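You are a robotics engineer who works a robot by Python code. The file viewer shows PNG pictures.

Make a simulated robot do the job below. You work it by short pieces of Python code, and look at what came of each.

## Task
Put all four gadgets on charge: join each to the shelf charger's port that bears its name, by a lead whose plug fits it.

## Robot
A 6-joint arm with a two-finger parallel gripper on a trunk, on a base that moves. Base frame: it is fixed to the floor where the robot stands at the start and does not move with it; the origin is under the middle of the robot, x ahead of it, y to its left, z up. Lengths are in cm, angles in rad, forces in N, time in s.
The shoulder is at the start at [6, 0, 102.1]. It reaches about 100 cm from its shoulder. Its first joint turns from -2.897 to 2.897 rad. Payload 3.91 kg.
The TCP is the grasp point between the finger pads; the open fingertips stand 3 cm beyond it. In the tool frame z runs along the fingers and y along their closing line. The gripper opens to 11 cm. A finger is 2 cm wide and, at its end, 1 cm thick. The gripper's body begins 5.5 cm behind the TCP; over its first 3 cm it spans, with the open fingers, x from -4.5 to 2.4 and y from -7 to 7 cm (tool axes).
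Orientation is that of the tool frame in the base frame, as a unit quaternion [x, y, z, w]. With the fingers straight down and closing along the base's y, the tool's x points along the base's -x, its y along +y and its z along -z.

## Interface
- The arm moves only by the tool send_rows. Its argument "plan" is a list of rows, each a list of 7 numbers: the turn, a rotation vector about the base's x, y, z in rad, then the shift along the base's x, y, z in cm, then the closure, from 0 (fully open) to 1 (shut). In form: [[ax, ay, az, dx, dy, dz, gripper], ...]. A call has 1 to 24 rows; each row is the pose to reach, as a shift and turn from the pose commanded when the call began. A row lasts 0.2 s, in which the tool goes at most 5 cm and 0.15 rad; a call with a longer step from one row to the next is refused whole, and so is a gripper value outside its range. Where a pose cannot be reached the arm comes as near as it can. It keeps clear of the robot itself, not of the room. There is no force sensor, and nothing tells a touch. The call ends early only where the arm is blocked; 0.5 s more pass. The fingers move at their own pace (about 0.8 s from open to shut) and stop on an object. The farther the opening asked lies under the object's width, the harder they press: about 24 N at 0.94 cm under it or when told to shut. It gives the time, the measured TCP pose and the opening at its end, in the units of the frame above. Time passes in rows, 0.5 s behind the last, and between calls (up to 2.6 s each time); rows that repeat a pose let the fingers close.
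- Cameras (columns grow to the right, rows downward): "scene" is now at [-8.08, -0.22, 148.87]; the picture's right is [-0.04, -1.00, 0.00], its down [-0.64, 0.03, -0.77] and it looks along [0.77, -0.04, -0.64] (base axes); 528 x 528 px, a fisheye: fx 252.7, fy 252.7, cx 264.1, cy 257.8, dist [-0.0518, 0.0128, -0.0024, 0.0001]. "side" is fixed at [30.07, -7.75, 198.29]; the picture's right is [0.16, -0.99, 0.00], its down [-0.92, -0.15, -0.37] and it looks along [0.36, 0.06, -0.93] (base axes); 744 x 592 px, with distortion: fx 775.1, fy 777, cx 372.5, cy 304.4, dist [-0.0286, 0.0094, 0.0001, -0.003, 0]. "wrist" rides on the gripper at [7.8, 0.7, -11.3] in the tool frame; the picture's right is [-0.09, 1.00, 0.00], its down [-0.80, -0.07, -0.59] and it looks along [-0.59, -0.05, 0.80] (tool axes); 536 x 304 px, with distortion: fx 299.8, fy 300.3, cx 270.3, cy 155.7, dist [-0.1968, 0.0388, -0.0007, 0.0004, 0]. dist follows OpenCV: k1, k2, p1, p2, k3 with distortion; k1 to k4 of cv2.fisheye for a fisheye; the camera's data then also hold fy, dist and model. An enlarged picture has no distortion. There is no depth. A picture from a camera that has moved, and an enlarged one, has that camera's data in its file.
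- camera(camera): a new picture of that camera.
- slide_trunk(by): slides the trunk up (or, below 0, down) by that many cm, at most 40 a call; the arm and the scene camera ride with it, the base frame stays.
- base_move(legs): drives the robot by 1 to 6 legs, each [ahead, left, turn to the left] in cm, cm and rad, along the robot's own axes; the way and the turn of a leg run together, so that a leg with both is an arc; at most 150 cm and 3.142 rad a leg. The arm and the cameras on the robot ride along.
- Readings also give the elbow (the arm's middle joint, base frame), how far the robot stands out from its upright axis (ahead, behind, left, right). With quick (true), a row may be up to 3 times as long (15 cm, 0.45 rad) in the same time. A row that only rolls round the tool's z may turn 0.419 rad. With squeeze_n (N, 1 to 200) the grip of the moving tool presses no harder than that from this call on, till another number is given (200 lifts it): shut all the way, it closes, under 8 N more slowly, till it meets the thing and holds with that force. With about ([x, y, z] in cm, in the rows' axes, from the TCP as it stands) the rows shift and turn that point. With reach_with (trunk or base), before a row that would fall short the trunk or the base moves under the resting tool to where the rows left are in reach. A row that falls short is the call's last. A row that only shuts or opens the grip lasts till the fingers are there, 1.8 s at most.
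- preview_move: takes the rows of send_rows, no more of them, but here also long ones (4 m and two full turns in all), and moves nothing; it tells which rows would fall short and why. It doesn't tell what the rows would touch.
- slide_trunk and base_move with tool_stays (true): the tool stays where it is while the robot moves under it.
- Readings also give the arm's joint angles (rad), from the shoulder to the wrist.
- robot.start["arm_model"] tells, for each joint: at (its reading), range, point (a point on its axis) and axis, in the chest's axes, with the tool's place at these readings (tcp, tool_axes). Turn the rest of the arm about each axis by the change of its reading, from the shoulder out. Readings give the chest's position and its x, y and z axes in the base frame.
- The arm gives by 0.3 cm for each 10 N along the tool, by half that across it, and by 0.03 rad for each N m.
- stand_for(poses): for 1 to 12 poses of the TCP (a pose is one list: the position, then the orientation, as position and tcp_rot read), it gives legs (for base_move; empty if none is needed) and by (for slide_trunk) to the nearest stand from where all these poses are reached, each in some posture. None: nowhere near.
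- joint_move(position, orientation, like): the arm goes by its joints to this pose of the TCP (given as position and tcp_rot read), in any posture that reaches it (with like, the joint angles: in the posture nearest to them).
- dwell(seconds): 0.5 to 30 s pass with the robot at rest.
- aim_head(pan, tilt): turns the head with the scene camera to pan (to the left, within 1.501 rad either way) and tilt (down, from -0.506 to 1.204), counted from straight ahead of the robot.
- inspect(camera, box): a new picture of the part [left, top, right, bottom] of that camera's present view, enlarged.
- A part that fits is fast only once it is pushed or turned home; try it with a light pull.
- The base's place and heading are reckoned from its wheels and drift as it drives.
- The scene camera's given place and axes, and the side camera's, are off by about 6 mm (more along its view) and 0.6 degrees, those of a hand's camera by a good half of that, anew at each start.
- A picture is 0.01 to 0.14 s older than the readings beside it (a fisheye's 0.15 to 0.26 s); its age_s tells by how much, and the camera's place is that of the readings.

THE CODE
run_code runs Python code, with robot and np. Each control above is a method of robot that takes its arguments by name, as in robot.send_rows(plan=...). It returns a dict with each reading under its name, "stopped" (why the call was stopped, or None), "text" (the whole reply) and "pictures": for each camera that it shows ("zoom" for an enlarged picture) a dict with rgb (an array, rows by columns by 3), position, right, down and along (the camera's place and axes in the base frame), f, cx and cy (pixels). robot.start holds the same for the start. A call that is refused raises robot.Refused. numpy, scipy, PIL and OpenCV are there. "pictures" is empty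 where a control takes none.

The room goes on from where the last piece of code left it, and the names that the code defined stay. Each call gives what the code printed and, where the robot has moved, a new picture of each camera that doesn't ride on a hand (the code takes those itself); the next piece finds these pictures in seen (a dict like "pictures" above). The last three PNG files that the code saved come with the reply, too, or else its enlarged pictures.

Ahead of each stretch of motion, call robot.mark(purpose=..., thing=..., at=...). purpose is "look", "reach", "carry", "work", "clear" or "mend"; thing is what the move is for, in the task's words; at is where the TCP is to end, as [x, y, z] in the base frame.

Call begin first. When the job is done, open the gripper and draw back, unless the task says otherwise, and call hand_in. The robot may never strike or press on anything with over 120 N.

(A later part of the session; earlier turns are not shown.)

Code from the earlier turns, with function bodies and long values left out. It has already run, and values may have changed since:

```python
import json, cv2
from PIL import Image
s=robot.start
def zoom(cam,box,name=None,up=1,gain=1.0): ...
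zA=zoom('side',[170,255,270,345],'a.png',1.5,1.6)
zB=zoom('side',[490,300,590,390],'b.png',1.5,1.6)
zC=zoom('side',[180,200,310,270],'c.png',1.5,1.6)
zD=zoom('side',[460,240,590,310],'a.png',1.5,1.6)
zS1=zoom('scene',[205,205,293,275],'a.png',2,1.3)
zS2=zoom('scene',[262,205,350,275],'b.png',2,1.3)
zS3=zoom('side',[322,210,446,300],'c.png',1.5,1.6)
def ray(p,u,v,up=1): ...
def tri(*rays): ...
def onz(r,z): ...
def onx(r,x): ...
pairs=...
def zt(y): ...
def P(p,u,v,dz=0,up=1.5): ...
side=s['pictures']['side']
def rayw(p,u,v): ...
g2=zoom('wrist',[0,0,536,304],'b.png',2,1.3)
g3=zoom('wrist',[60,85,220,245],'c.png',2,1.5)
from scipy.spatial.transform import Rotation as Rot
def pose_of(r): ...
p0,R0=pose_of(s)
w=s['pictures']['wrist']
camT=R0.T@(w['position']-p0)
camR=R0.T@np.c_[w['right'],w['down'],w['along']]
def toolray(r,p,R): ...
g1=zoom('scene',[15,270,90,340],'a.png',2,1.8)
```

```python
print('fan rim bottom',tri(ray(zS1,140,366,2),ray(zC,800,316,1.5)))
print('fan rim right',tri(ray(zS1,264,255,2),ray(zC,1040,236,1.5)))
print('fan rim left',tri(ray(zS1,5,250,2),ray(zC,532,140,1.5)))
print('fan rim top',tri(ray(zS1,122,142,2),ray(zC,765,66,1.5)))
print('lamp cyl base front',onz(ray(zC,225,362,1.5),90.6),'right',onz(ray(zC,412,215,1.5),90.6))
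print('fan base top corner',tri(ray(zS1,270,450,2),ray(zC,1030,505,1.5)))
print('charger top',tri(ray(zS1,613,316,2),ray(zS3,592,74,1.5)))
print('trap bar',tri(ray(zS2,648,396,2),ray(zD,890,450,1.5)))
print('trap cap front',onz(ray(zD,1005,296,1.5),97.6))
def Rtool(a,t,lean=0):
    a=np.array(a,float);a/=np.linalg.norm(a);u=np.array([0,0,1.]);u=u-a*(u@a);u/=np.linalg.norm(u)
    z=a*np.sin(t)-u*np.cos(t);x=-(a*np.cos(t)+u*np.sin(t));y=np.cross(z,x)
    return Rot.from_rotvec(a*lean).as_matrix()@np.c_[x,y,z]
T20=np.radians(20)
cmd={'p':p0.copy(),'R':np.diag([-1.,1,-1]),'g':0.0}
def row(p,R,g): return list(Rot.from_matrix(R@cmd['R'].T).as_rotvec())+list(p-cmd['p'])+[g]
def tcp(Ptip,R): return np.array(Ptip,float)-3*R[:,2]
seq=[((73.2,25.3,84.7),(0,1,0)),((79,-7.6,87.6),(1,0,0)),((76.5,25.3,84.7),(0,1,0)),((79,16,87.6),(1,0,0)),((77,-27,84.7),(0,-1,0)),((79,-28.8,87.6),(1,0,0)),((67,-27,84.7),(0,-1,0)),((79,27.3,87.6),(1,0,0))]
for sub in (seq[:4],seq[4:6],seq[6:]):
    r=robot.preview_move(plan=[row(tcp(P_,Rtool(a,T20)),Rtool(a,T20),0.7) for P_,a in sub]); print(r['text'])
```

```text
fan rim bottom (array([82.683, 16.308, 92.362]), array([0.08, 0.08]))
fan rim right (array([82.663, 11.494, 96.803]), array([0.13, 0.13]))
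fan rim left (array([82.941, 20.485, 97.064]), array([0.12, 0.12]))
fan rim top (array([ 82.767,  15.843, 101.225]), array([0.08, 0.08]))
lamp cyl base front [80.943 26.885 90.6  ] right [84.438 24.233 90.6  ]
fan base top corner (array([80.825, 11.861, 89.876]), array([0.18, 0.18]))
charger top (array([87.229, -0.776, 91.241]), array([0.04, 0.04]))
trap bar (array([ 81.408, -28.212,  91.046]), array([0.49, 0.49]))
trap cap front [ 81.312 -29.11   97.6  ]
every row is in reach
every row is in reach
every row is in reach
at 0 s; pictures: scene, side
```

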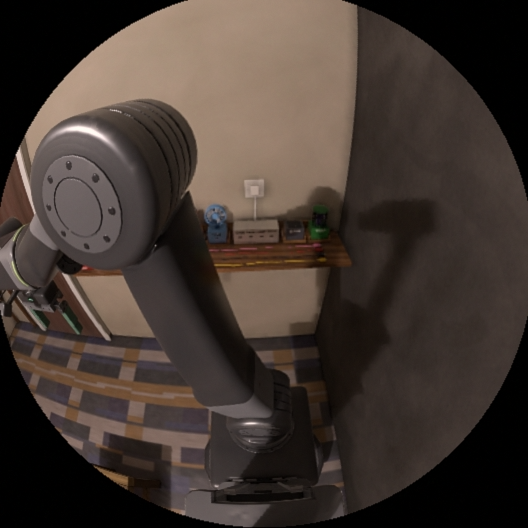

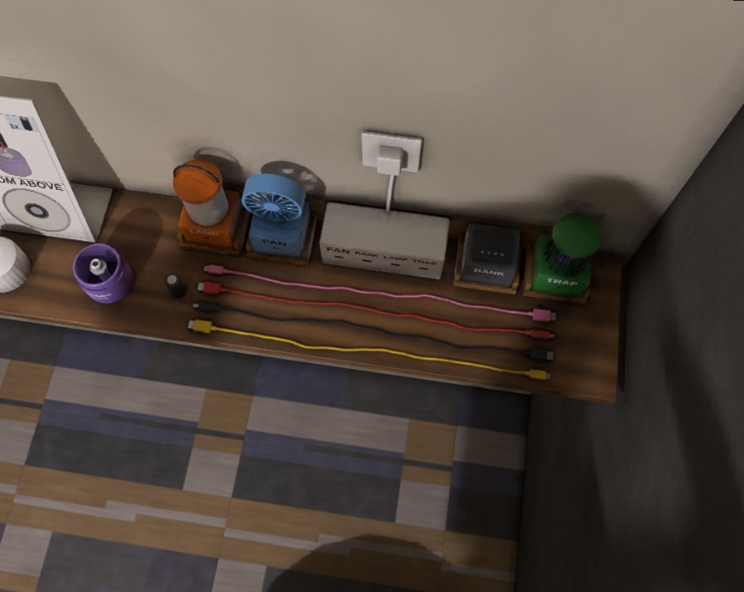

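```python
def proj(p,X):
    X=np.asarray(X,float);d=X-p['position']
    z=d@p['along'];return np.stack([p['cx']+p['f']*(d@p['right'])/z,p['cy']+p['f']*(d@p['down'])/z],-1)
def projw(p,X):
    if 'dist' not in p: return proj(p,X)
    X=np.asarray(X,float).reshape(-1,3);d=X-p['position']
    c=np.c_[d@p['right'],d@p['down'],d@p['along']]
    K=np.array([[p['f'],0,p['cx']],[0,p.get('fy',p['f']),p['cy']],[0,0,1]])
    if p['model']=='fisheye': return cv2.fisheye.projectPoints(c[None],np.zeros(3),np.zeros(3),K,np.array(p['dist']))[0].reshape(-1,2)
    return cv2.projectPoints(c,np.zeros(3),np.zeros(3),K,np.array(p['dist']))[0].reshape(-1,2)
def rect(p,O,ex,ey,w,h,res=0.01,gain=1.0,grid=0):
    nu,nv=int(round(w/res)),int(round(h/res))
    U,V=np.meshgrid((np.arange(nu)-nu/2)*res,(np.arange(nv)-nv/2)*res)
    X=np.array(O,float)+U[...,None]*np.array(ex,float)+V[...,None]*np.array(ey,float)
    m=proj(p,X).astype(np.float32)
    im=cv2.remap(p['rgb'],m[...,0],m[...,1],cv2.INTER_CUBIC)
    im=np.clip(im*float(gain),0,255).astype(np.uint8)
    if grid:
        for k in np.arange(-20,20,grid):
            a=int(round(nu/2+k/res));b=int(round(nv/2+k/res))
            L=14 if abs(k-round(k))<1e-6 else 6
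            cv2.line(im,(a,0),(a,L),(255,255,0));cv2.line(im,(0,b),(L,b),(255,255,0))
    return im
def zoomat(cam,p,X,hw,hh):
    u,v=projw(p,X).reshape(-1)
    return zoom(cam,[int(round(u-hw)),int(round(v-hh)),int(round(u+hw)),int(round(v+hh))])
rows_=[]
tiles=[]
for X in [(80.35,15.97,87.38),(80.59,-17.66,87.84),(80.3,27.33,87.39),(80.7,-28.8,87.94)]:
    z=zoomat('side',side,X,40,32); tiles.append(rect(z,X,(0,-1,0),(0,0,-1),1.6,1.6,0.005,1.8,0.1))
rows_.append(np.hstack(tiles));tiles=[]
for X,sg in [((76.45,27.0,84.5),1),((67.28,-28.6,84.9),-1),((69.95,27.1,84.5),1),((73.78,-28.7,84.9),-1)]:
    z=zoomat('side',side,X,40,32); tiles.append(rect(z,X,(sg,0,0),(0,-sg,0),1.6,1.6,0.005,1.8,0.1))
rows_.append(np.hstack(tiles))
Image.fromarray(np.vstack(rows_)).save('a.png')
```

```text
at 0 s; pictures: a.png
```

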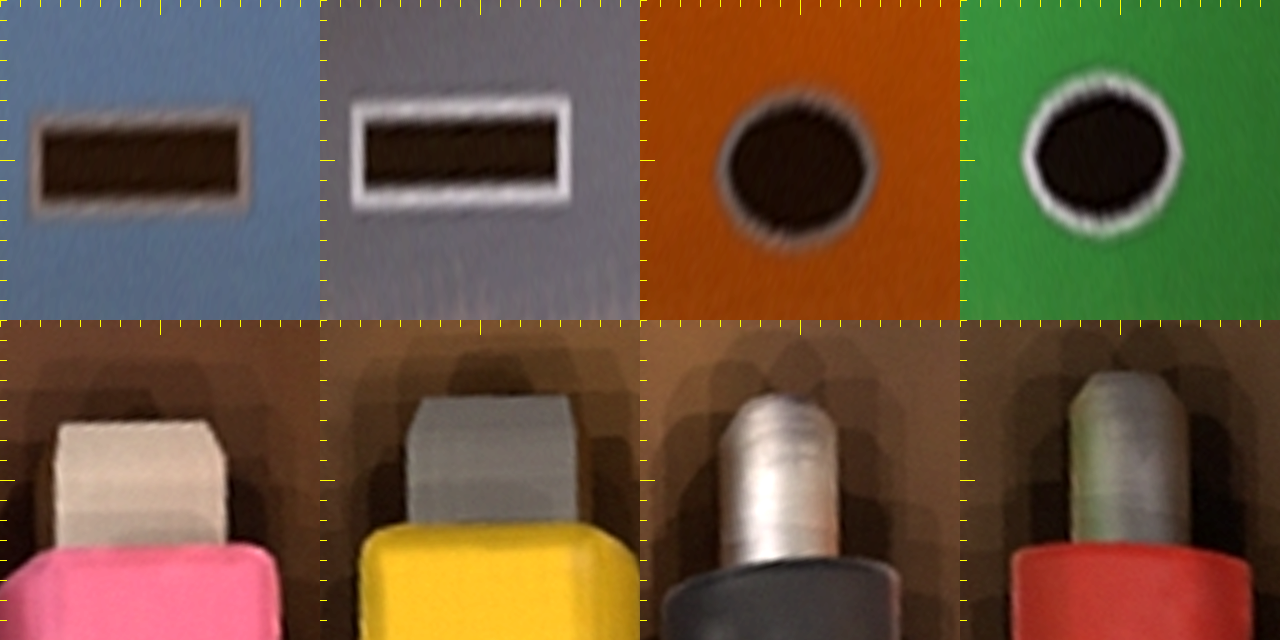

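```python
from scipy.spatial.transform import Slerp
from scipy.interpolate import PchipInterpolator
log=[]
last={'r':s}
def send(plan_poses,**kw):
    r=None
    for i in range(0,len(plan_poses),24):
        ch=plan_poses[i:i+24]
        r=robot.send_rows(plan=[[float(x) for x in row(*q)] for q in ch],**kw)
        cmd['p'],cmd['R'],cmd['g']=np.array(ch[-1][0],float),ch[-1][1],ch[-1][2]
        pm,Rm=pose_of(r); last['r']=r
        log.append((cmd['p'].copy(),cmd['R'].copy(),pm,Rm,r))
        print('t',r['time'],'stopped',r['stopped'],'tip',pm+3*Rm[:,2],'err',pm-cmd['p'],'rot',Rot.from_matrix(Rm@cmd['R'].T).as_rotvec(),'w',r['width'])
        if r['stopped']: print(r['text']); break
    return r
def gw(wd): return float(np.clip(1-wd/11,0,1))
def tipnow(): return cmd['p']+3*cmd['R'][:,2]
def path(wps,v=4.0,w=0.12,n=None,ramp=0.25):
    # wps: list of (tip, R, g); smooth curve from the commanded pose through them
    pts=[(tipnow(),cmd['R'],cmd['g'])]+[(np.array(a,float),b,c) for a,b,c in wps]
    d=[0]
    for a,b in zip(pts[:-1],pts[1:]):
        ang=Rot.from_matrix(b[1]@a[1].T).magnitude()
        d.append(d[-1]+max(np.linalg.norm(b[0]-a[0])/v,ang/w,0.05))
    d=np.array(d)
    fp=PchipInterpolator(d,np.array([q[0] for q in pts]));fr=Slerp(d,Rot.from_matrix([q[1] for q in pts]));fg=lambda x:np.interp(x,d,[q[2] for q in pts])
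    N=n or max(2,int(np.ceil(d[-1]/(1-ramp))))
    while True:
        tt=np.linspace(0,1,2001);vel=np.minimum(1,np.minimum(tt,1-tt)/ramp) if ramp>0 else np.ones_like(tt);S=np.cumsum(vel);S=(S-S[0])/(S[-1]-S[0])
        ss=np.clip(np.interp(np.arange(1,N+1)/N,tt,S)*d[-1],0,d[-1])
        out=[]
        for x in ss:
            R=fr(x).as_matrix();out.append((fp(x)-3*R[:,2],R,float(fg(x))))
        prev=[(cmd['p'],cmd['R'])]+out[:-1]
        if all(np.linalg.norm(a[0]-b[0])<4.9 and Rot.from_matrix(a[1]@b[1].T).magnitude()<0.147 for a,b in zip(out,prev)): return out
        N+=1
views=[]
def wpic(name=None,box=None,up=2,gain=1.3,tag=''):
    p=robot.camera(camera='wrist')['pictures']['wrist'] if box is None else zoom('wrist',box)
    p['tag']=tag;p['cmd']=(cmd['p'].copy(),cmd['R'].copy());p['w']=last['r']['width'];views.append(p)
    if name:
        im=np.clip(p['rgb']*float(gain),0,255).astype(np.uint8)
        Image.fromarray(cv2.resize(im,None,fx=up,fy=up,interpolation=cv2.INTER_CUBIC)).save(name)
    print('view',len(views)-1,tag)
    return p
# finger close-ups at full opening for calibrating the hand camera
f0L=wpic(None,[125,90,215,141],tag='fingerL open');f0R=wpic(None,[345,80,435,131],tag='fingerR open')
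RL=Rtool((0,1,0),T20)
robot.mark(purpose='reach',thing='small plug of the pink lead',at=list(tcp((76.5,25.3,84.3),RL)))
pl=path([((65,22,95.5),RL,gw(2.2))],v=4.4,w=0.14,ramp=0.2)
print(len(pl),robot.preview_move(plan=[row(*q) for q in pl])['text'])
r=send(pl)
print(r['text'])
v1=wpic('a.png',tag='way in')
```

```text
view 0 fingerL open
view 1 fingerR open
17 every row is in reach
t 4.5 stopped None tip [64.997 21.782 95.523] err [-0.01  -0.224  0.021] rot [ 0.002 -0.    -0.006] w 2.25
time: 4.5
position: [64.99, 20.75, 98.34]
tcp_rot: [-0.694, 0.698, 0.123, 0.124]
width: 2.25
joint angles: [-0.33, 0.813, 0.0, 1.058, 0.361, 1.175, -1.36]
elbow: [32.22, 8.79, 135.37]
joints allow a turn about the tool's z of: [4.363, -1.571]
trunk travel left (down, up): [-43.6, 10.4]
robot x, y, heading: [0.02, -0.2, -0.0]
stands out: [70.6, 28.0, 28.0, 28.0]
chest position: [0.13, 0.08, 102.08]
chest axes: [[1.0, 0.0, -0.0015], [0.0, 1.0, -0.0006], [0.0015, 0.0006, 1.0]]
head pan, tilt: [-0.045, 0.689]
view 2 way in
at 5 s; pictures: scene, side, a.png
```

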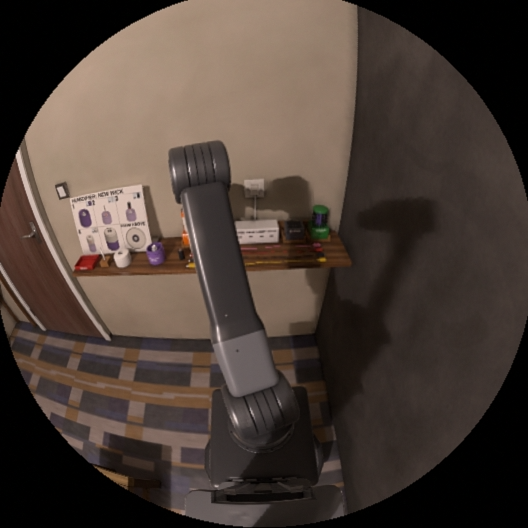

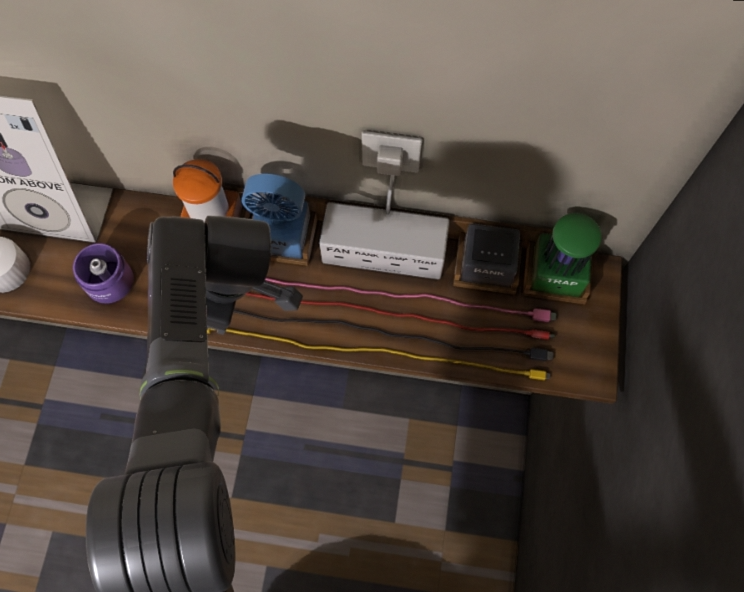

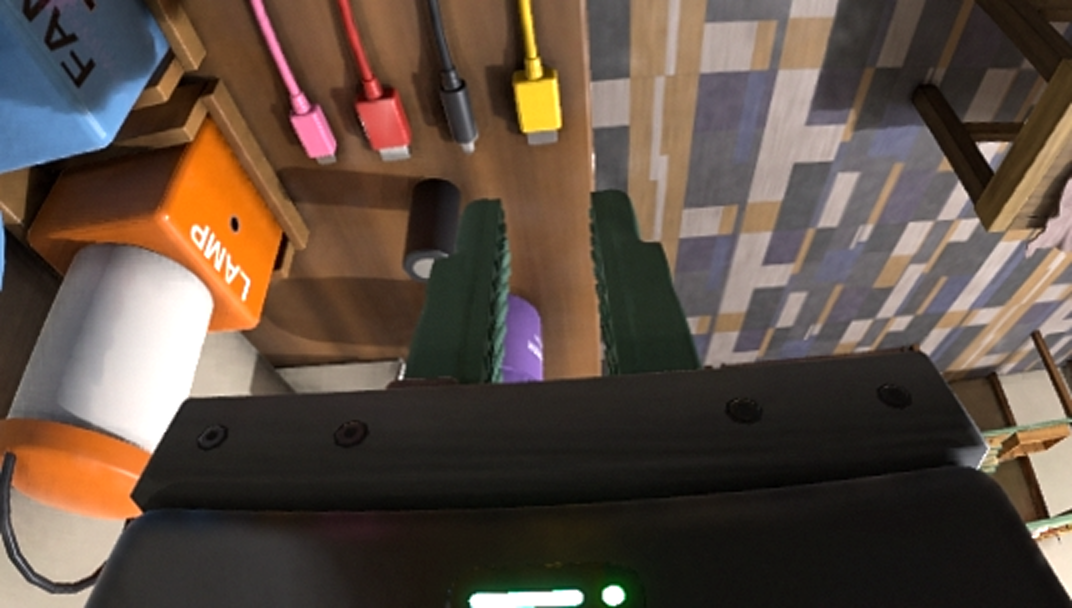

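```python
wpic('a.png',[135,25,255,93],tag='v1 pink red')
wpic('b.png',[205,20,325,88],tag='v1 blk yel')
wpic('c.png',[225,80,325,137],gain=2.2,tag='v1 tips')
wpic(None,[70,80,190,148],tag='v1 lamp')
wpic(None,[0,0,120,68],tag='v1 fan')
for p in views[2:]: print(p['position'],p['f'],p['cx'],p['cy'])
```

```text
view 3 v1 pink red
view 4 v1 blk yel
view 5 v1 tips
view 6 v1 lamp
view 7 v1 fan
[ 64.32   9.49 106.36] 299.8 270.3 155.7
[ 64.32   9.49 106.36] 1161.6 583.8 550.7
[ 64.32   9.49 106.36] 1234.0 291.6 587.3
[ 64.32   9.49 106.36] 1576.1 242.6 404.4
[ 64.32   9.49 106.36] 1117.0 839.5 325.6
[ 64.32   9.49 106.36] 848.7 993.9 571.2
at 5 s; pictures: a.png, b.png, c.png
```

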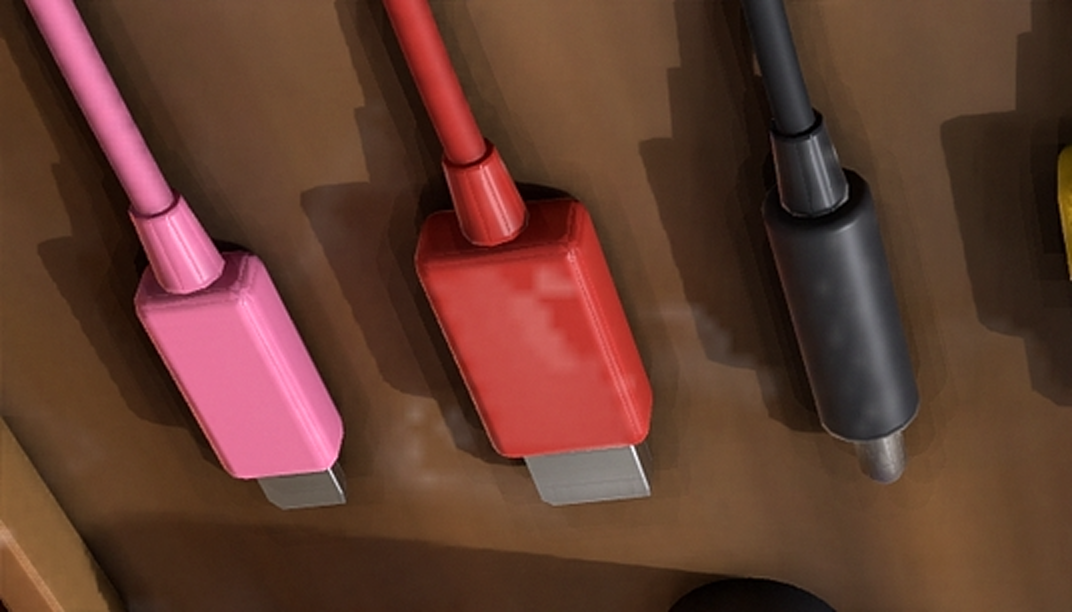

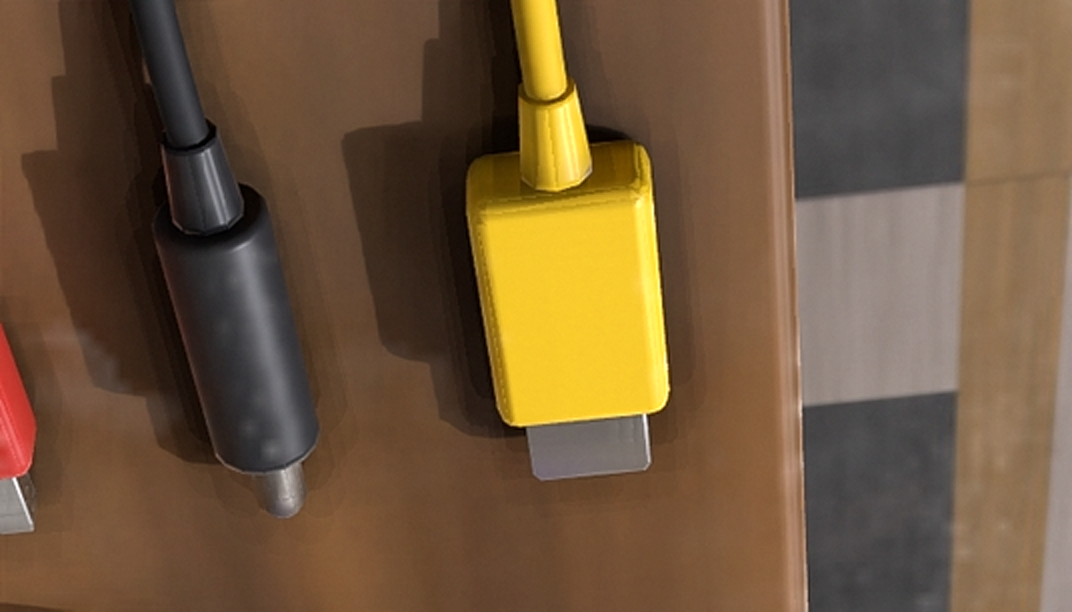

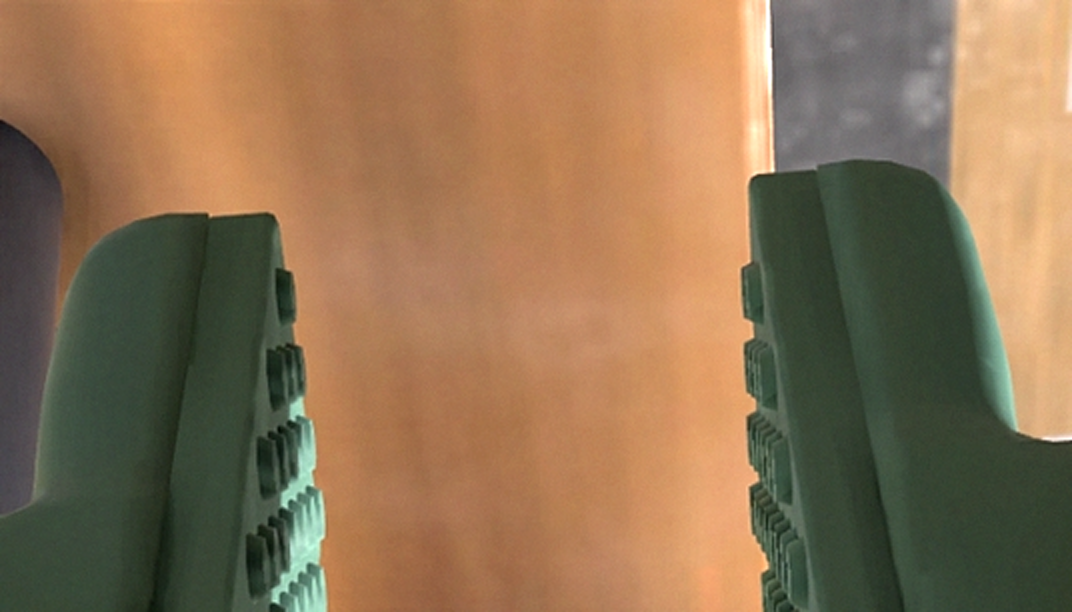

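```python
obs=[('pink',(views[3],154,205,2),(zA,641,163,1.5)),('red',(views[3],468,154,2),(zA,608,346,1.5)),('blk',(views[4],188,136,2),(zA,562,528,1.5)),('yel',(views[4],547,90,2),(zA,520,722,1.5))]
for n,a,b in obs: print(n,*tri(ray(*a),ray(*b)),'| wrist on z=84.5',onz(ray(*a),84.5),'side',onz(ray(*b),84.5))
def toolpose(p):
    Rc=np.c_[p['right'],p['down'],p['along']];U,_,Vt=np.linalg.svd(Rc);Rc=U@Vt
    R=Rc@camR.T;return p['position']-R@camT,R
# use the stated mount, refined by the two readings
pm,Rm=pose_of(r);print(Rm.T@(v1['position']-pm),Rm.T@np.c_[v1['right'],v1['down'],v1['along']])
U,_,Vt=np.linalg.svd((camR+Rm.T@np.c_[v1['right'],v1['down'],v1['along']])/2);camR=U@Vt;camT=(camT+Rm.T@(v1['position']-pm))/2
def tray(p,u,v,up=2): return toolray(ray(p,u,v,up),*toolpose(p))
for n,a in [('L in',(274,213)),('R in',(750,176)),('L seam',(208,214)),('R seam',(818,168))]: print(n,onz(tray(views[5],*a),3))
im=np.vstack([cv2.resize(np.clip(views[i]['rgb']*1.3,0,255).astype(np.uint8),None,fx=2,fy=2,interpolation=cv2.INTER_CUBIC) for i in (0,1)]);Image.fromarray(im).save('a.png')
im=np.vstack([cv2.resize(np.clip(views[i]['rgb']*1.3,0,255).astype(np.uint8),None,fx=2,fy=2,interpolation=cv2.INTER_CUBIC) for i in (6,7)]);Image.fromarray(im).save('b.png')
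```

```text
pink [75.531 23.087 85.665] [0.34 0.34] | wrist on z=84.5 [75.772 23.882 84.5  ] side [76.361 23.337 84.5  ]
red [72.024 22.573 86.323] [0.38 0.38] | wrist on z=84.5 [72.282 23.651 84.5  ] side [73.122 23.118 84.5  ]
blk [68.658 22.259 87.026] [0.39 0.39] | wrist on z=84.5 [68.815 23.674 84.5  ] side [69.927 23.112 84.5  ]
yel [65.409 22.014 87.32 ] [0.34 0.34] | wrist on z=84.5 [65.279 23.562 84.5  ] side [66.605 22.996 84.5  ]
[  7.817   0.601 -11.406] [[-0.088 -0.801 -0.593]
 [ 0.996 -0.07  -0.052]
 [ 0.001 -0.595  0.804]]
L in [ 0.983 -0.955  3.   ]
R in [0.973 1.411 3.   ]
L seam [ 1.007 -1.283  3.   ]
R seam [0.986 1.747 3.   ]
at 5 s; pictures: a.png, b.png
```

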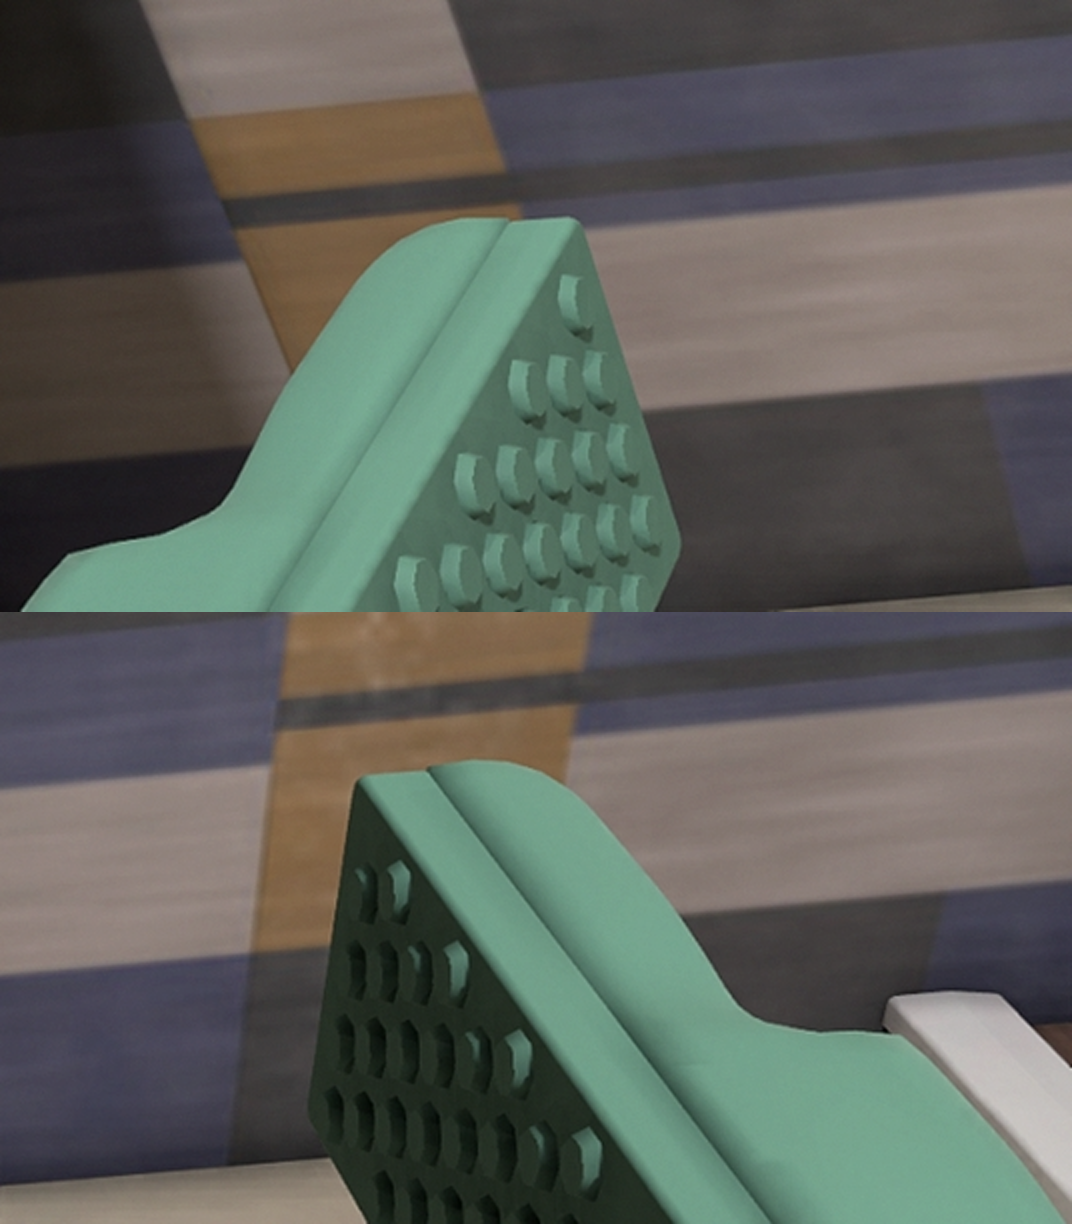

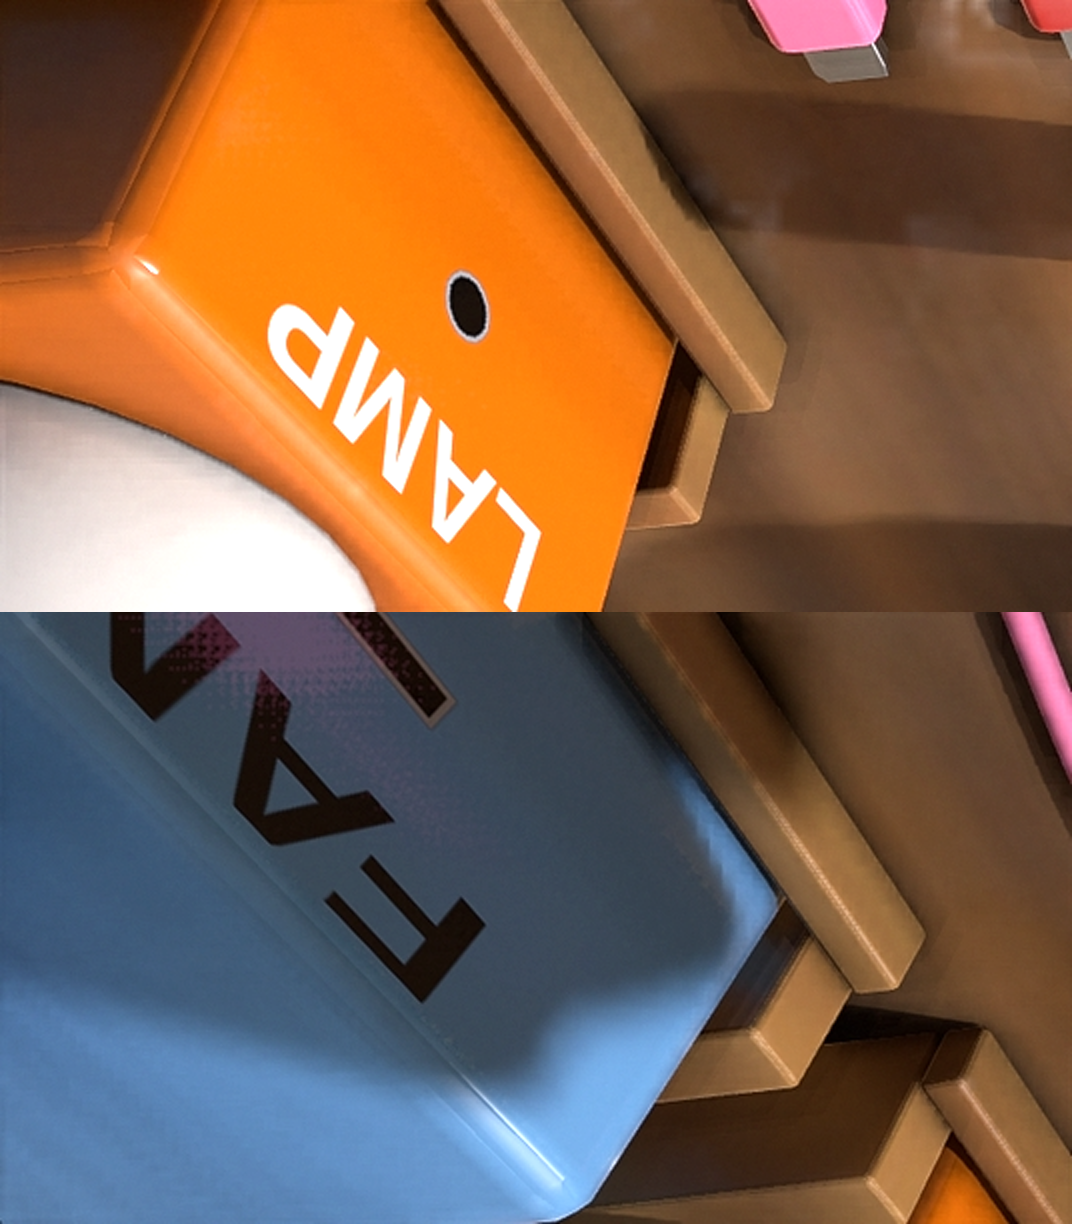

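```python
from scipy.optimize import least_squares
for i,a in [(0,(574,217)),(0,(682,550)),(0,(510,220)),(1,(357,166)),(1,(308,500)),(1,(428,157))]: print(i,a,onz(tray(views[i],*a),3))
OBS=[]  # (point name, picture, u, v, up, camera kind)
def add(n,p,u,v,up,kind): OBS.append((n,p,(u+0.5)/up-0.5,(v+0.5)/up-0.5,kind))
for k,(a,b) in pairs.items(): add(k,*a,'scene');add(k,*b,'side')
for n,a,b in obs: add(n+'Lneck',*a,'wrist');add(n+'Lneck',*b,'side')
add('gLAMP',zC,228,469,1.5,'side');add('gLAMP',views[6],468,306,2,'wrist')
add('gFAN_l',zC,796,554,1.5,'side');add('gFAN_l',views[7],443,715-612,2,'wrist');add('gFAN_l',zS1,145,518,2,'scene')
add('F_top',zC,711,479,1.5,'side');add('F_top',views[7],424,1002-612,2,'wrist');add('F_top',zS1,102,459,2,'scene')
add('F_bot',zC,718,509,1.5,'side');add('F_bot',views[7],485,924-612,2,'wrist');add('F_bot',zS1,106,489,2,'scene')
add('L_bot',zC,93,417,1.5,'side');add('L_bot',views[6],541,533,2,'wrist')
add('P_bot',zC,281,439,1.5,'side');add('P_bot',views[6],353,319,2,'wrist')
FING=[(0,574,217,1,-1,11.0),(0,682,550,-1,-1,11.0),(1,357,166,1,1,11.0),(1,308,500,-1,1,11.0),(5,274,213,1,-1,2.22),(5,750,176,1,1,2.22)]
def camframe(p): 
    Rc=np.c_[p['right'],p['down'],p['along']];U,_,Vt=np.linalg.svd(Rc);return np.array(p['position'],float),U@Vt
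def key(p): return tuple(np.round(p['position'],2))
def BA(extra=None,verbose=True,sp=0.03,sr=0.001):
    names=sorted({o[0] for o in OBS});stops=sorted({key(o[1]) for o in OBS if o[4]=='wrist'})
    X0=[]
    for n in names:
        rs=[ray(o[1],o[2],o[3]) for o in OBS if o[0]==n]
        X0.append(PT.get(n,tri(*rs)[0] if len(rs)>1 else rs[0][0]+20*rs[0][1]))
    x0=np.r_[np.zeros(18+2+6*len(stops)),np.ravel(X0)]
    fr=[camframe(o[1]) for o in OBS];no=20+6*len(stops)
    def f(x):
        C={'side':x[0:6],'scene':x[6:12],'wrist':x[12:18]};CR={k:Rot.from_rotvec(c[3:]).as_matrix() for k,c in C.items()}
        Sx=x[20:no].reshape(-1,6);SR=Rot.from_rotvec(Sx[:,3:]).as_matrix();X=dict(zip(names,x[no:].reshape(-1,3)));res=[]
        for (n,p,u,v,k),(o,Rc) in zip(OBS,fr):
            o=o+Rc@C[k][:3];Rc=Rc@CR[k]
            if k=='wrist': j=stops.index(key(p));o=o+Sx[j,:3];Rc=SR[j]@Rc
            c=Rc.T@(X[n]-o);sg=1.0 if k!='wrist' else 1.3
            res+= [(p['cx']+p['f']*c[0]/c[2]-u)/sg,(p['cy']+p['f']*c[1]/c[2]-v)/sg]
        o=camT+camR@C['wrist'][:3];Rc=camR@CR['wrist']
        for i,u,v,sx,sy,wd in FING:
            p=views[i];c=Rc.T@(np.array([sx*(1+x[18]),sy*(wd/2+x[19]),3])-o)
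            res+=[(p['cx']+p['f']*c[0]/c[2]-((u+.5)/2-.5))/2.5,(p['cy']+p['f']*c[1]/c[2]-((v+.5)/2-.5))/2.5]
        res+=list(x[0:3]/0.7)+list(x[3:6]/0.009)+list(x[6:9]/0.7)+list(x[9:12]/0.009)+list(x[12:15]/0.3)+list(x[15:18]/0.005)+[(x[18]+0.03)/0.04,(x[19]-0.06)/0.05]
        res+=list((Sx[:,:3]/sp).ravel())+list((Sx[:,3:]/sr).ravel())
        zs=[X[n][2] for n in ('cFAN','cBANK','cLAMP','cTRAP','gFAN','gBANK','gTRAP','gLAMP')]
        res+=[(z-np.mean(zs))/0.02 for z in zs]
        if extra: res+=extra(X)
        return np.array(res)
    sol=least_squares(f,x0,loss='soft_l1',x_scale='jac');x=sol.x
    PT.update(dict(zip(names,x[no:].reshape(-1,3))))
    CAL.update({'side':x[0:6],'scene':x[6:12],'wrist':x[12:18],'stops':dict(zip(stops,x[20:no].reshape(-1,6))),'fing':x[18:20]})
    if verbose:
        print('cost',sol.cost,'n',len(OBS));[print(k,CAL[k][:3],np.degrees(CAL[k][3:])) for k in ('side','scene','wrist')];print(x[18:20],x[20:no].reshape(-1,6))
        rr=sol.fun[:2*len(OBS)].reshape(-1,2)
        for o,e in zip(OBS,rr):
            if np.abs(e).max()>2: print('  big',o[0],o[4],e)
        print('fing',sol.fun[2*len(OBS):2*len(OBS)+2*len(FING)])
PT={};CAL={}
BA()
for n in PT: print(n,PT[n])
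```

```text
0 (574, 217) [ 1.007 -5.302  3.   ]
0 (682, 550) [-0.928 -5.295  3.   ]
0 (510, 220) [ 1.019 -5.617  3.   ]
1 (357, 166) [0.953 5.743 3.   ]
1 (308, 500) [-0.926  5.729  3.   ]
1 (428, 157) [0.97  6.083 3.   ]
cost 5.217561499977522 n 55
side [0.055 0.133 0.021] [-0.161  0.03  -0.126]
scene [-0.137 -0.275 -0.078] [0.334 0.105 0.334]
wrist [-0.243  0.037 -0.159] [-0.087  0.097 -0.101]
[-0.034  0.081] [[-0. -0. -0.  0.  0.  0.]]
fing [ 0.355  0.509 -0.307 -0.336  0.038 -0.53   0.225  0.514  0.026  0.017 -0.416 -0.113]
F_bot [78.829 17.116 90.92 ]
F_top [78.796 17.097 92.174]
L_bot [78.659 28.533 91.137]
P_bot [78.905 25.174 90.894]
bankcradleR [ 79.384 -22.444  86.987]
bankcradleRb [ 78.831 -22.457  86.118]
bankdot1 [ 81.849 -16.006  92.961]
blkLneck [68.628 22.266 86.67 ]
blkR_neck [ 69.363 -24.809  86.633]
cBANK [79.021  1.1   89.687]
cFAN [78.937  5.48  89.689]
cLAMP [79.091 -3.289 89.687]
cTRAP [79.164 -7.675 89.688]
fanhub [80.989 15.379 98.907]
gBANK [ 79.315 -17.558  89.688]
gFAN [78.774 15.349 89.687]
gFAN_l [78.723 15.847 89.708]
gLAMP [78.7   26.349 89.687]
gTRAP [ 79.501 -28.527  89.687]
pinkLneck [74.968 22.521 86.589]
pinkR_neck [ 75.8   -24.723  86.526]
redLneck [71.794 22.303 86.587]
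redR_neck [ 72.602 -24.775  86.63 ]
redR_tip [ 72.718 -29.097  86.601]
yelLneck [65.406 22.165 86.64 ]
yelR_neck [ 66.189 -25.042  86.549]
at 5 s; pictures: none, as the robot has not moved
```

```python
def cor(p,kind=None,stop=True):
    kind=kind or ('wrist' if 'cmd' in p else 'side' if p['position'][2]>190 else 'scene')
    o,Rc=camframe(p);c=CAL[kind];o=o+Rc@c[:3];Rc=Rc@Rot.from_rotvec(c[3:]).as_matrix()
    if kind=='wrist' and stop and key(p) in CAL['stops']:
        q=CAL['stops'][key(p)];o=o+q[:3];Rc=Rot.from_rotvec(q[3:]).as_matrix()@Rc
    d=dict(p);d.update(position=o,right=Rc[:,0],down=Rc[:,1],along=Rc[:,2]);return d
def report(p):
    a,R=toolpose(p);print('cam-derived tip',a+3*R[:,2],'err',a+3*R[:,2]-p['cmd'][0]-3*p['cmd'][1][:,2],'rot',Rot.from_matrix(R@p['cmd'][1].T).as_rotvec())
report(v1)
RLp=Rtool((0,1,0),T20,np.radians(-5))
G=np.array([75.0,24.4,86.6])
robot.mark(purpose='reach',thing='small plug of the pink lead',at=list(tcp(G,RLp)))
r=send(path([(G-3.6*RLp[:,2],RLp,gw(2.1))],v=3,ramp=0.35))
v2=wpic('a.png',tag='hover pinkL');report(v2)
wpic('b.png',[215,40,335,108],tag='v2 pink')
wpic('c.png',[295,30,455,120],tag='v2 red blk')
wpic(None,[130,70,250,138],tag='v2 lamp')
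```

```text
cam-derived tip [65.104 21.759 95.555] err [ 0.104 -0.241  0.055] rot [ 0.002 -0.002 -0.006]
t 6.1 stopped None tip [74.852 23.133 90.196] err [ 0.151 -0.023  0.232] rot [-0.005  0.001  0.002] w 2.25
view 8 hover pinkL
cam-derived tip [74.824 23.188 90.208] err [0.119 0.02  0.238] rot [-0.004  0.     0.001]
view 9 v2 pink
view 10 v2 red blk
view 11 v2 lamp
at 6 s; pictures: scene, side, a.png, b.png, c.png
```

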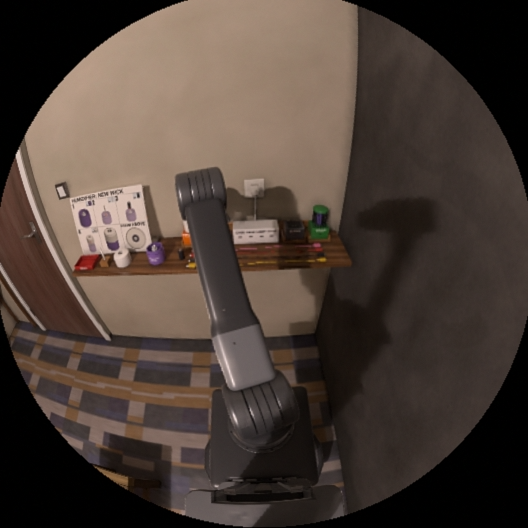

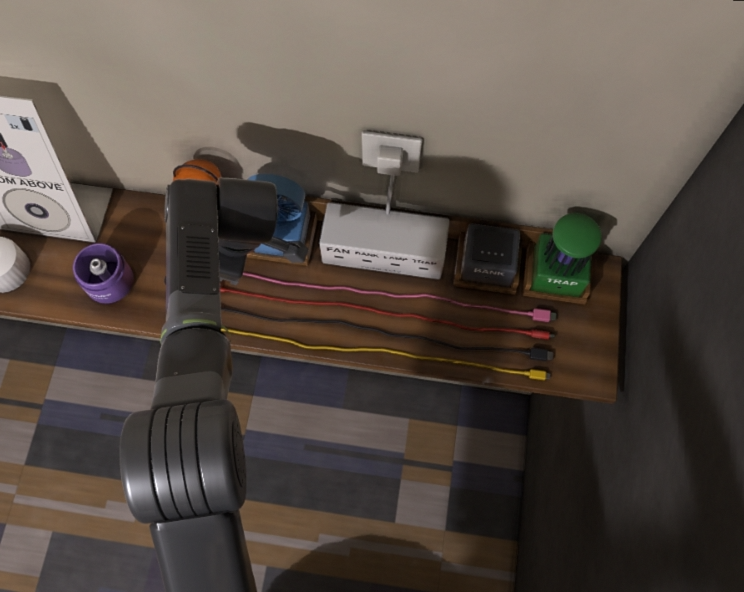

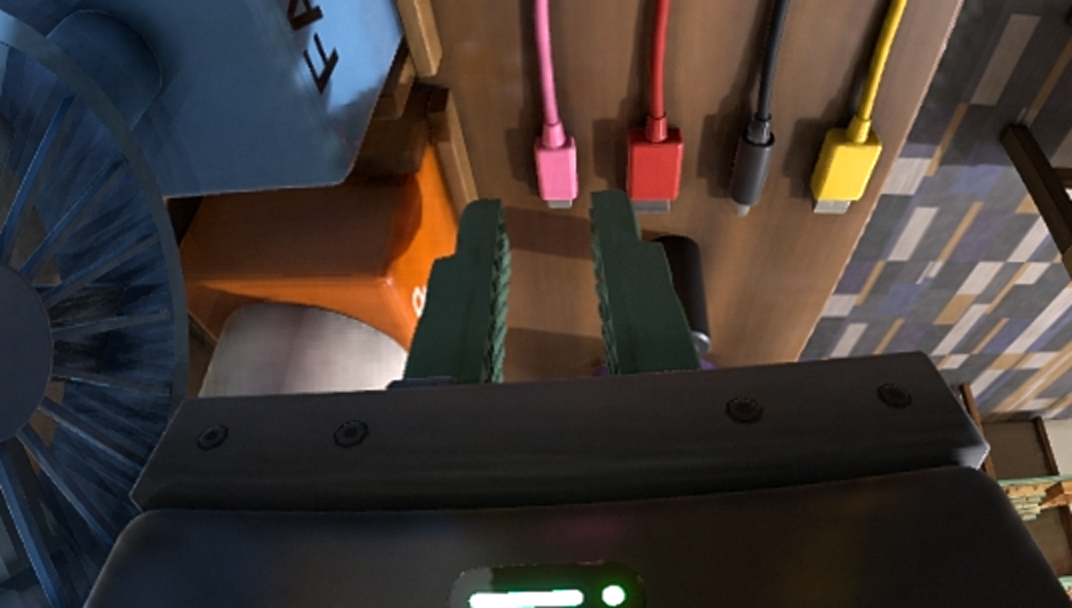

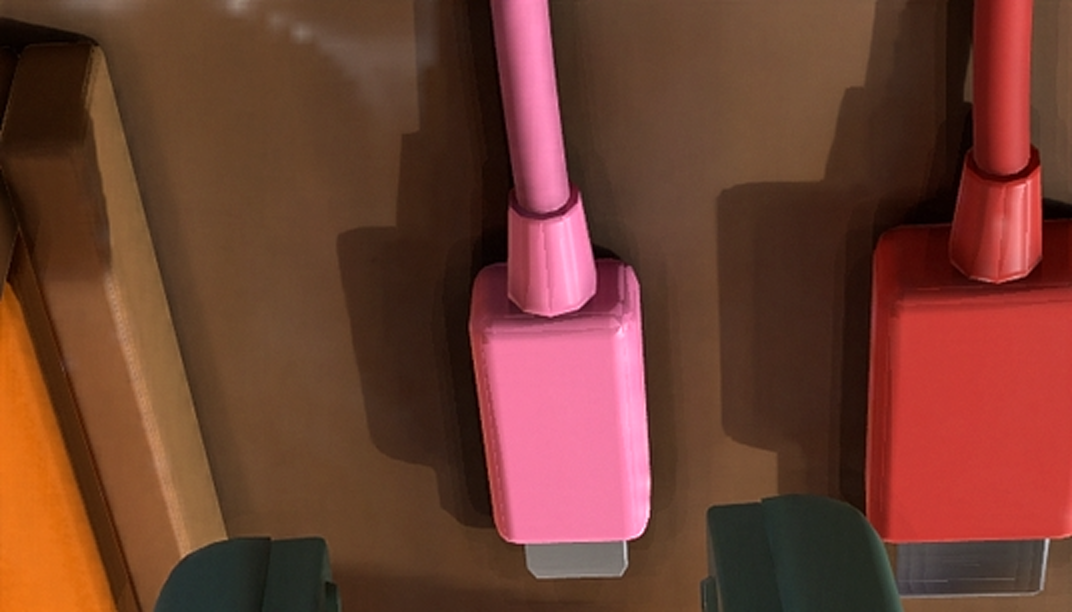

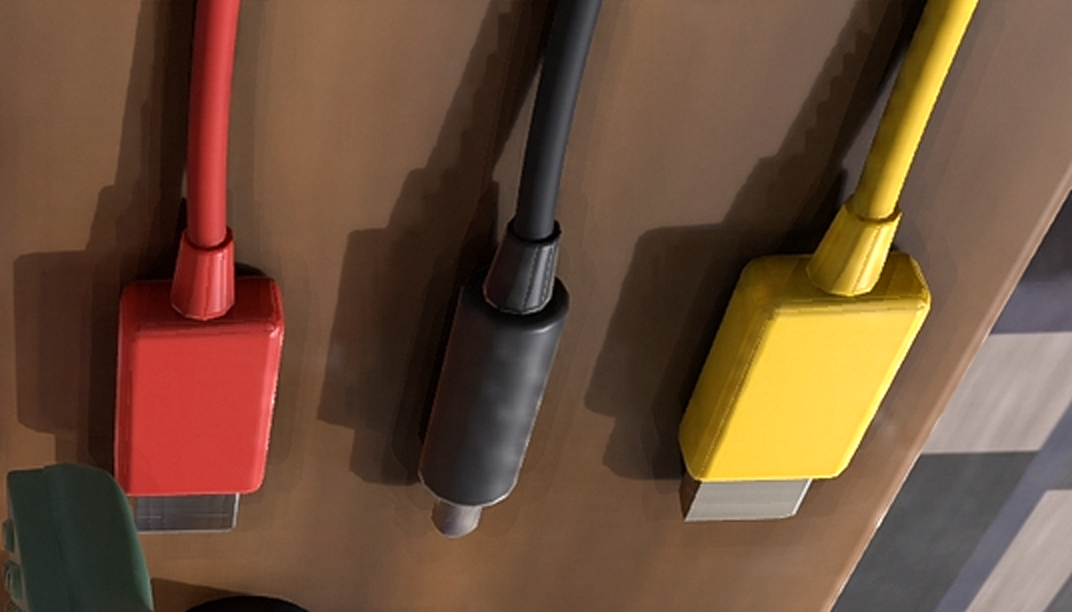

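```python
add('pinkLneck',views[9],545,198,2,'wrist');add('redLneck',views[9],1002,163,2,'wrist');add('redLneck',views[10],209,238,2,'wrist')
add('blkLneck',views[10],536,229,2,'wrist');add('yelLneck',views[10],875,208,2,'wrist')
BA()
for n in ('pinkLneck','redLneck','blkLneck','yelLneck','gFAN','gLAMP','cFAN'): print(n,PT[n])
from scipy.spatial import ConvexHull
from scipy.ndimage import map_coordinates, gaussian_filter
def fib(n):
    i=np.arange(n)+.5;ph=np.arccos(1-2*i/n);th=np.pi*(1+5**.5)*i;return np.c_[np.cos(th)*np.sin(ph),np.sin(th)*np.sin(ph),np.cos(ph)]
SP=np.r_[fib(260),np.eye(3),-np.eye(3)];TH=np.linspace(0,2*np.pi,32,endpoint=False)
def ring(x,r): return np.c_[np.full(32,x),r*np.cos(TH),r*np.sin(TH)]
# plug frame: origin at the middle of the body's front face, x along the plug, z up
DIM={'C':dict(L=2.4,W=1.3,H=0.9,r=0.18,ml=0.66,mw=0.83,mh=0.25,ch=0.06,cl=0.15,nl=0.8,n0=0.27,n1=0.34),
     'A':dict(L=2.7,W=1.8,H=1.0,r=0.18,ml=0.9,mw=1.2,mh=0.45,ch=0.06,cl=0.15,nl=0.8,n0=0.27,n1=0.34),
     'B':dict(L=2.7,W=1.15,H=1.15,r=0.08,ml=0.9,mw=0.55,mh=0.55,ch=0.09,cl=0.15,nl=0.8,n0=0.27,n1=0.34)}
def parts(k,d):
    if k=='B':
        body=np.vstack([ring(0,d['W']/2-d['r']),ring(-d['r'],d['W']/2),ring(-d['L']+d['r'],d['W']/2),ring(-d['L'],d['W']/2-d['r'])])
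        met=np.vstack([ring(0,d['mw']/2),ring(d['ml']-d['cl'],d['mw']/2),ring(d['ml'],d['mw']/2-d['ch'])])
    else:
        body=np.array([-d['L']/2,0,0])+np.sign(SP+1e-9)*(np.array([d['L'],d['W'],d['H']])/2-d['r'])+SP*d['r']
        met=np.array([[x,sy*(d['mw']/2-c),sz*(d['mh']/2-c)] for x,c in ((0,0),(d['ml']-d['cl'],0),(d['ml'],d['ch'])) for sy in(-1,1) for sz in(-1,1)])
    neck=np.vstack([ring(-d['L'],d['n1']),ring(-d['L']-d['nl'],d['n0'])])
    cab=np.vstack([ring(-d['L']-d['nl'],0.2),ring(-d['L']-d['nl']-0.5,0.2)])
    return dict(body=body,met=met,neck=neck,cab=cab)
def hull(p,X): 
    u=proj(p,X);return u[ConvexHull(u).vertices]
def inside(poly,pts,m=0): return np.array([cv2.pointPolygonTest(poly.astype(np.float32),(float(a),float(b)),True)>-m for a,b in pts],bool)
def fingerhulls(p):
    if 'cmd' not in p: return []
    o,Rc=camframe(p);c=CAL['wrist'];o_t=camT+camR@c[:3];R_t=camR@Rot.from_rotvec(c[3:]).as_matrix()
    out=[];hw=p['w']/2
    for sg in(-1,1):
        X=np.array([[x,sg*y,z] for x in(-1,1) for y in(hw,hw+1.05) for z in(3,-4)]);X=(X-o_t)@R_t@Rc.T+o
        out.append(X)
    return out
def edges(p,k,d,O,R,rng=7,use=('body','met','neck'),occl=True,masks=()):
    if 'lab' not in p: p['lab']=gaussian_filter(cv2.cvtColor(p['rgb'],cv2.COLOR_RGB2LAB).astype(float),(0.7,0.7,0))
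    H={n:hull(p,O+v@R.T) for n,v in parts(k,d).items()};out=[]
    for n in use:
        poly=H[n];q=np.r_[poly,poly[:1]];sl=np.r_[0,np.cumsum(np.linalg.norm(np.diff(q,axis=0),axis=1))]
        ss=np.arange(0,sl[-1],2.5);f=lambda s_:np.c_[np.interp(s_%sl[-1],sl,q[:,0]),np.interp(s_%sl[-1],sl,q[:,1])]
        pts=f(ss);t=f(ss+1)-f(ss-1);nr=np.c_[t[:,1],-t[:,0]];nr/=np.linalg.norm(nr,axis=1)[:,None]
        ok=(pts[:,0]>rng)&(pts[:,1]>rng)&(pts[:,0]<p['rgb'].shape[1]-rng)&(pts[:,1]<p['rgb'].shape[0]-rng)
        for m in {'body':['neck','cab'],'met':['body'],'neck':['body','cab']}[n]: ok&=~inside(H[m],pts,3)
        if occl:
            for X in fingerhulls(p): ok&=~inside(hull(p,X),pts,3)
        for m in masks: ok&=~inside(np.array(m,float),pts,0)
        tt=np.arange(-rng,rng+.01,0.25)
        for a,b in zip(pts[ok],nr[ok]):
            L=a+tt[:,None]*b;pr=np.stack([map_coordinates(p['lab'][...,c],[L[:,1],L[:,0]],order=1) for c in range(3)],1)
            g=np.linalg.norm(np.gradient(pr,axis=0)*[0.6,1,1],axis=1);g=gaussian_filter(g,2)*np.exp(-0.5*(tt/(rng*1.0))**2);i=g.argmax()
            if 0<i<len(tt)-1 and g[i]>0.35: out.append((n,a+tt[i]*b,b))
    return out
def fitplug(ps,k,O,R,free=(),dofs=(0,1,2,3,4,5),its=(10,5,3),prior=None,d=None,**kw):
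    d=dict(d or DIM[k]);O=np.array(O,float);O0,R0_=O.copy(),R.copy()
    for rng in its:
        E=[edges(p,k,d,O,R,rng,**kw) for p in ps]
        def un(x):
            z=np.zeros(6);z[list(dofs)]=x[:len(dofs)];dd=dict(d)
            for n,v in zip(free,x[len(dofs):]): dd[n]=d[n]+v
            return O+R@z[:3],R@Rot.from_rotvec(z[3:]).as_matrix(),dd
        def f(x):
            o,r_,dd=un(x);pp=parts(k,dd);res=[]
            for p,e in zip(ps,E):
                for n in pp:
                    ee=[q for q in e if q[0]==n]
                    if not ee: continue
                    u=proj(p,o+pp[n]@r_.T);A=np.array([q[1] for q in ee]);N=np.array([q[2] for q in ee])
                    res+=list(((A*N).sum(1)-(N@u.T).max(1))/0.6)
            if prior is not None: res+=list(np.r_[R0_.T@(o-O0),Rot.from_matrix(R0_.T@r_).as_rotvec()]/np.array(prior))
            res+=[(dd[n]-DIM[k][n])/0.1 for n in free]
            return np.array(res)
        sol=least_squares(f,np.zeros(len(dofs)+len(free)),loss='cauchy',diff_step=None,x_scale=0.01);O,R,d=un(sol.x)
    print(k,'O',O,'axis',R[:,0],'roll',round(float(R[2,1]),3),'n',len(sol.fun),'med',round(float(np.median(np.abs(sol.fun))*0.6),2),{n:round(float(d[n]),3) for n in free})
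    return O,R,d
def overlay(p,k,O,R,d=None,up=2,gain=1.3,extra=(),crop=None):
    im=cv2.resize(np.clip(p['rgb']*float(gain),0,255).astype(np.uint8),None,fx=up,fy=up,interpolation=cv2.INTER_CUBIC)
    if k:
        for n,v in parts(k,d or DIM[k]).items():
            if n!='cab': cv2.polylines(im,[np.round(((hull(p,O+v@R.T)+.5)*up-.5)*16).astype(np.int32)],True,(0,255,255),1,cv2.LINE_AA,4)
    for X in extra: cv2.polylines(im,[np.round(((proj(p,X)+.5)*up-.5)*16).astype(np.int32)],True,(0,255,0),1,cv2.LINE_AA,4)
    return im
def Rplug(a):
    a=np.array(a,float);a/=np.linalg.norm(a);y=np.cross([0,0,1],a);y/=np.linalg.norm(y);return np.c_[a,y,np.cross(a,y)]
ps=[cor(views[3]),cor(views[9]),cor(zA)]
Op,Rp,dC=fitplug(ps,'C',PT['pinkLneck']+[0,3.2,0],Rplug((0,1,0)),free=('L','W','H','r','ml','mw','mh','nl','n0','n1'),its=(14,8,4,3))
Image.fromarray(np.vstack([overlay(p,'C',Op,Rp,dC) for p in ps[:2]])).save('a.png')
```

```text
cost 8.14952176627042 n 60
side [-0.128  0.026  0.323] [-0.254  0.097 -0.079]
scene [-0.184 -0.289  0.114] [0.31  0.116 0.371]
wrist [-0.291  0.036 -0.159] [-0.088  0.244 -0.026]
[-0.034  0.081] [[-0.019 -0.008 -0.013 -0.     0.     0.   ]
 [ 0.018  0.008  0.014  0.    -0.    -0.   ]]
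fing [ 0.301  0.699 -0.37  -0.113 -0.022 -0.703  0.138  0.287  0.156  0.049 -0.276 -0.159]
pinkLneck [74.845 22.443 86.658]
redLneck [71.706 22.248 86.648]
blkLneck [68.552 22.211 86.715]
yelLneck [65.366 22.159 86.602]
gFAN [78.655 15.314 89.72 ]
gLAMP [78.584 26.273 89.719]
cFAN [78.81   5.479 89.721]
C O [74.827 25.643 86.554] axis [ 0.002  0.998 -0.063] roll -0.008 n 524 med 0.47 {'L': 2.462, 'W': 1.24, 'H': 0.803, 'r': 0.223, 'ml': 0.681, 'mw': 0.856, 'mh': 0.241, 'nl': 0.644, 'n0': 0.26, 'n1': 0.345}
at 6 s; pictures: a.png
```

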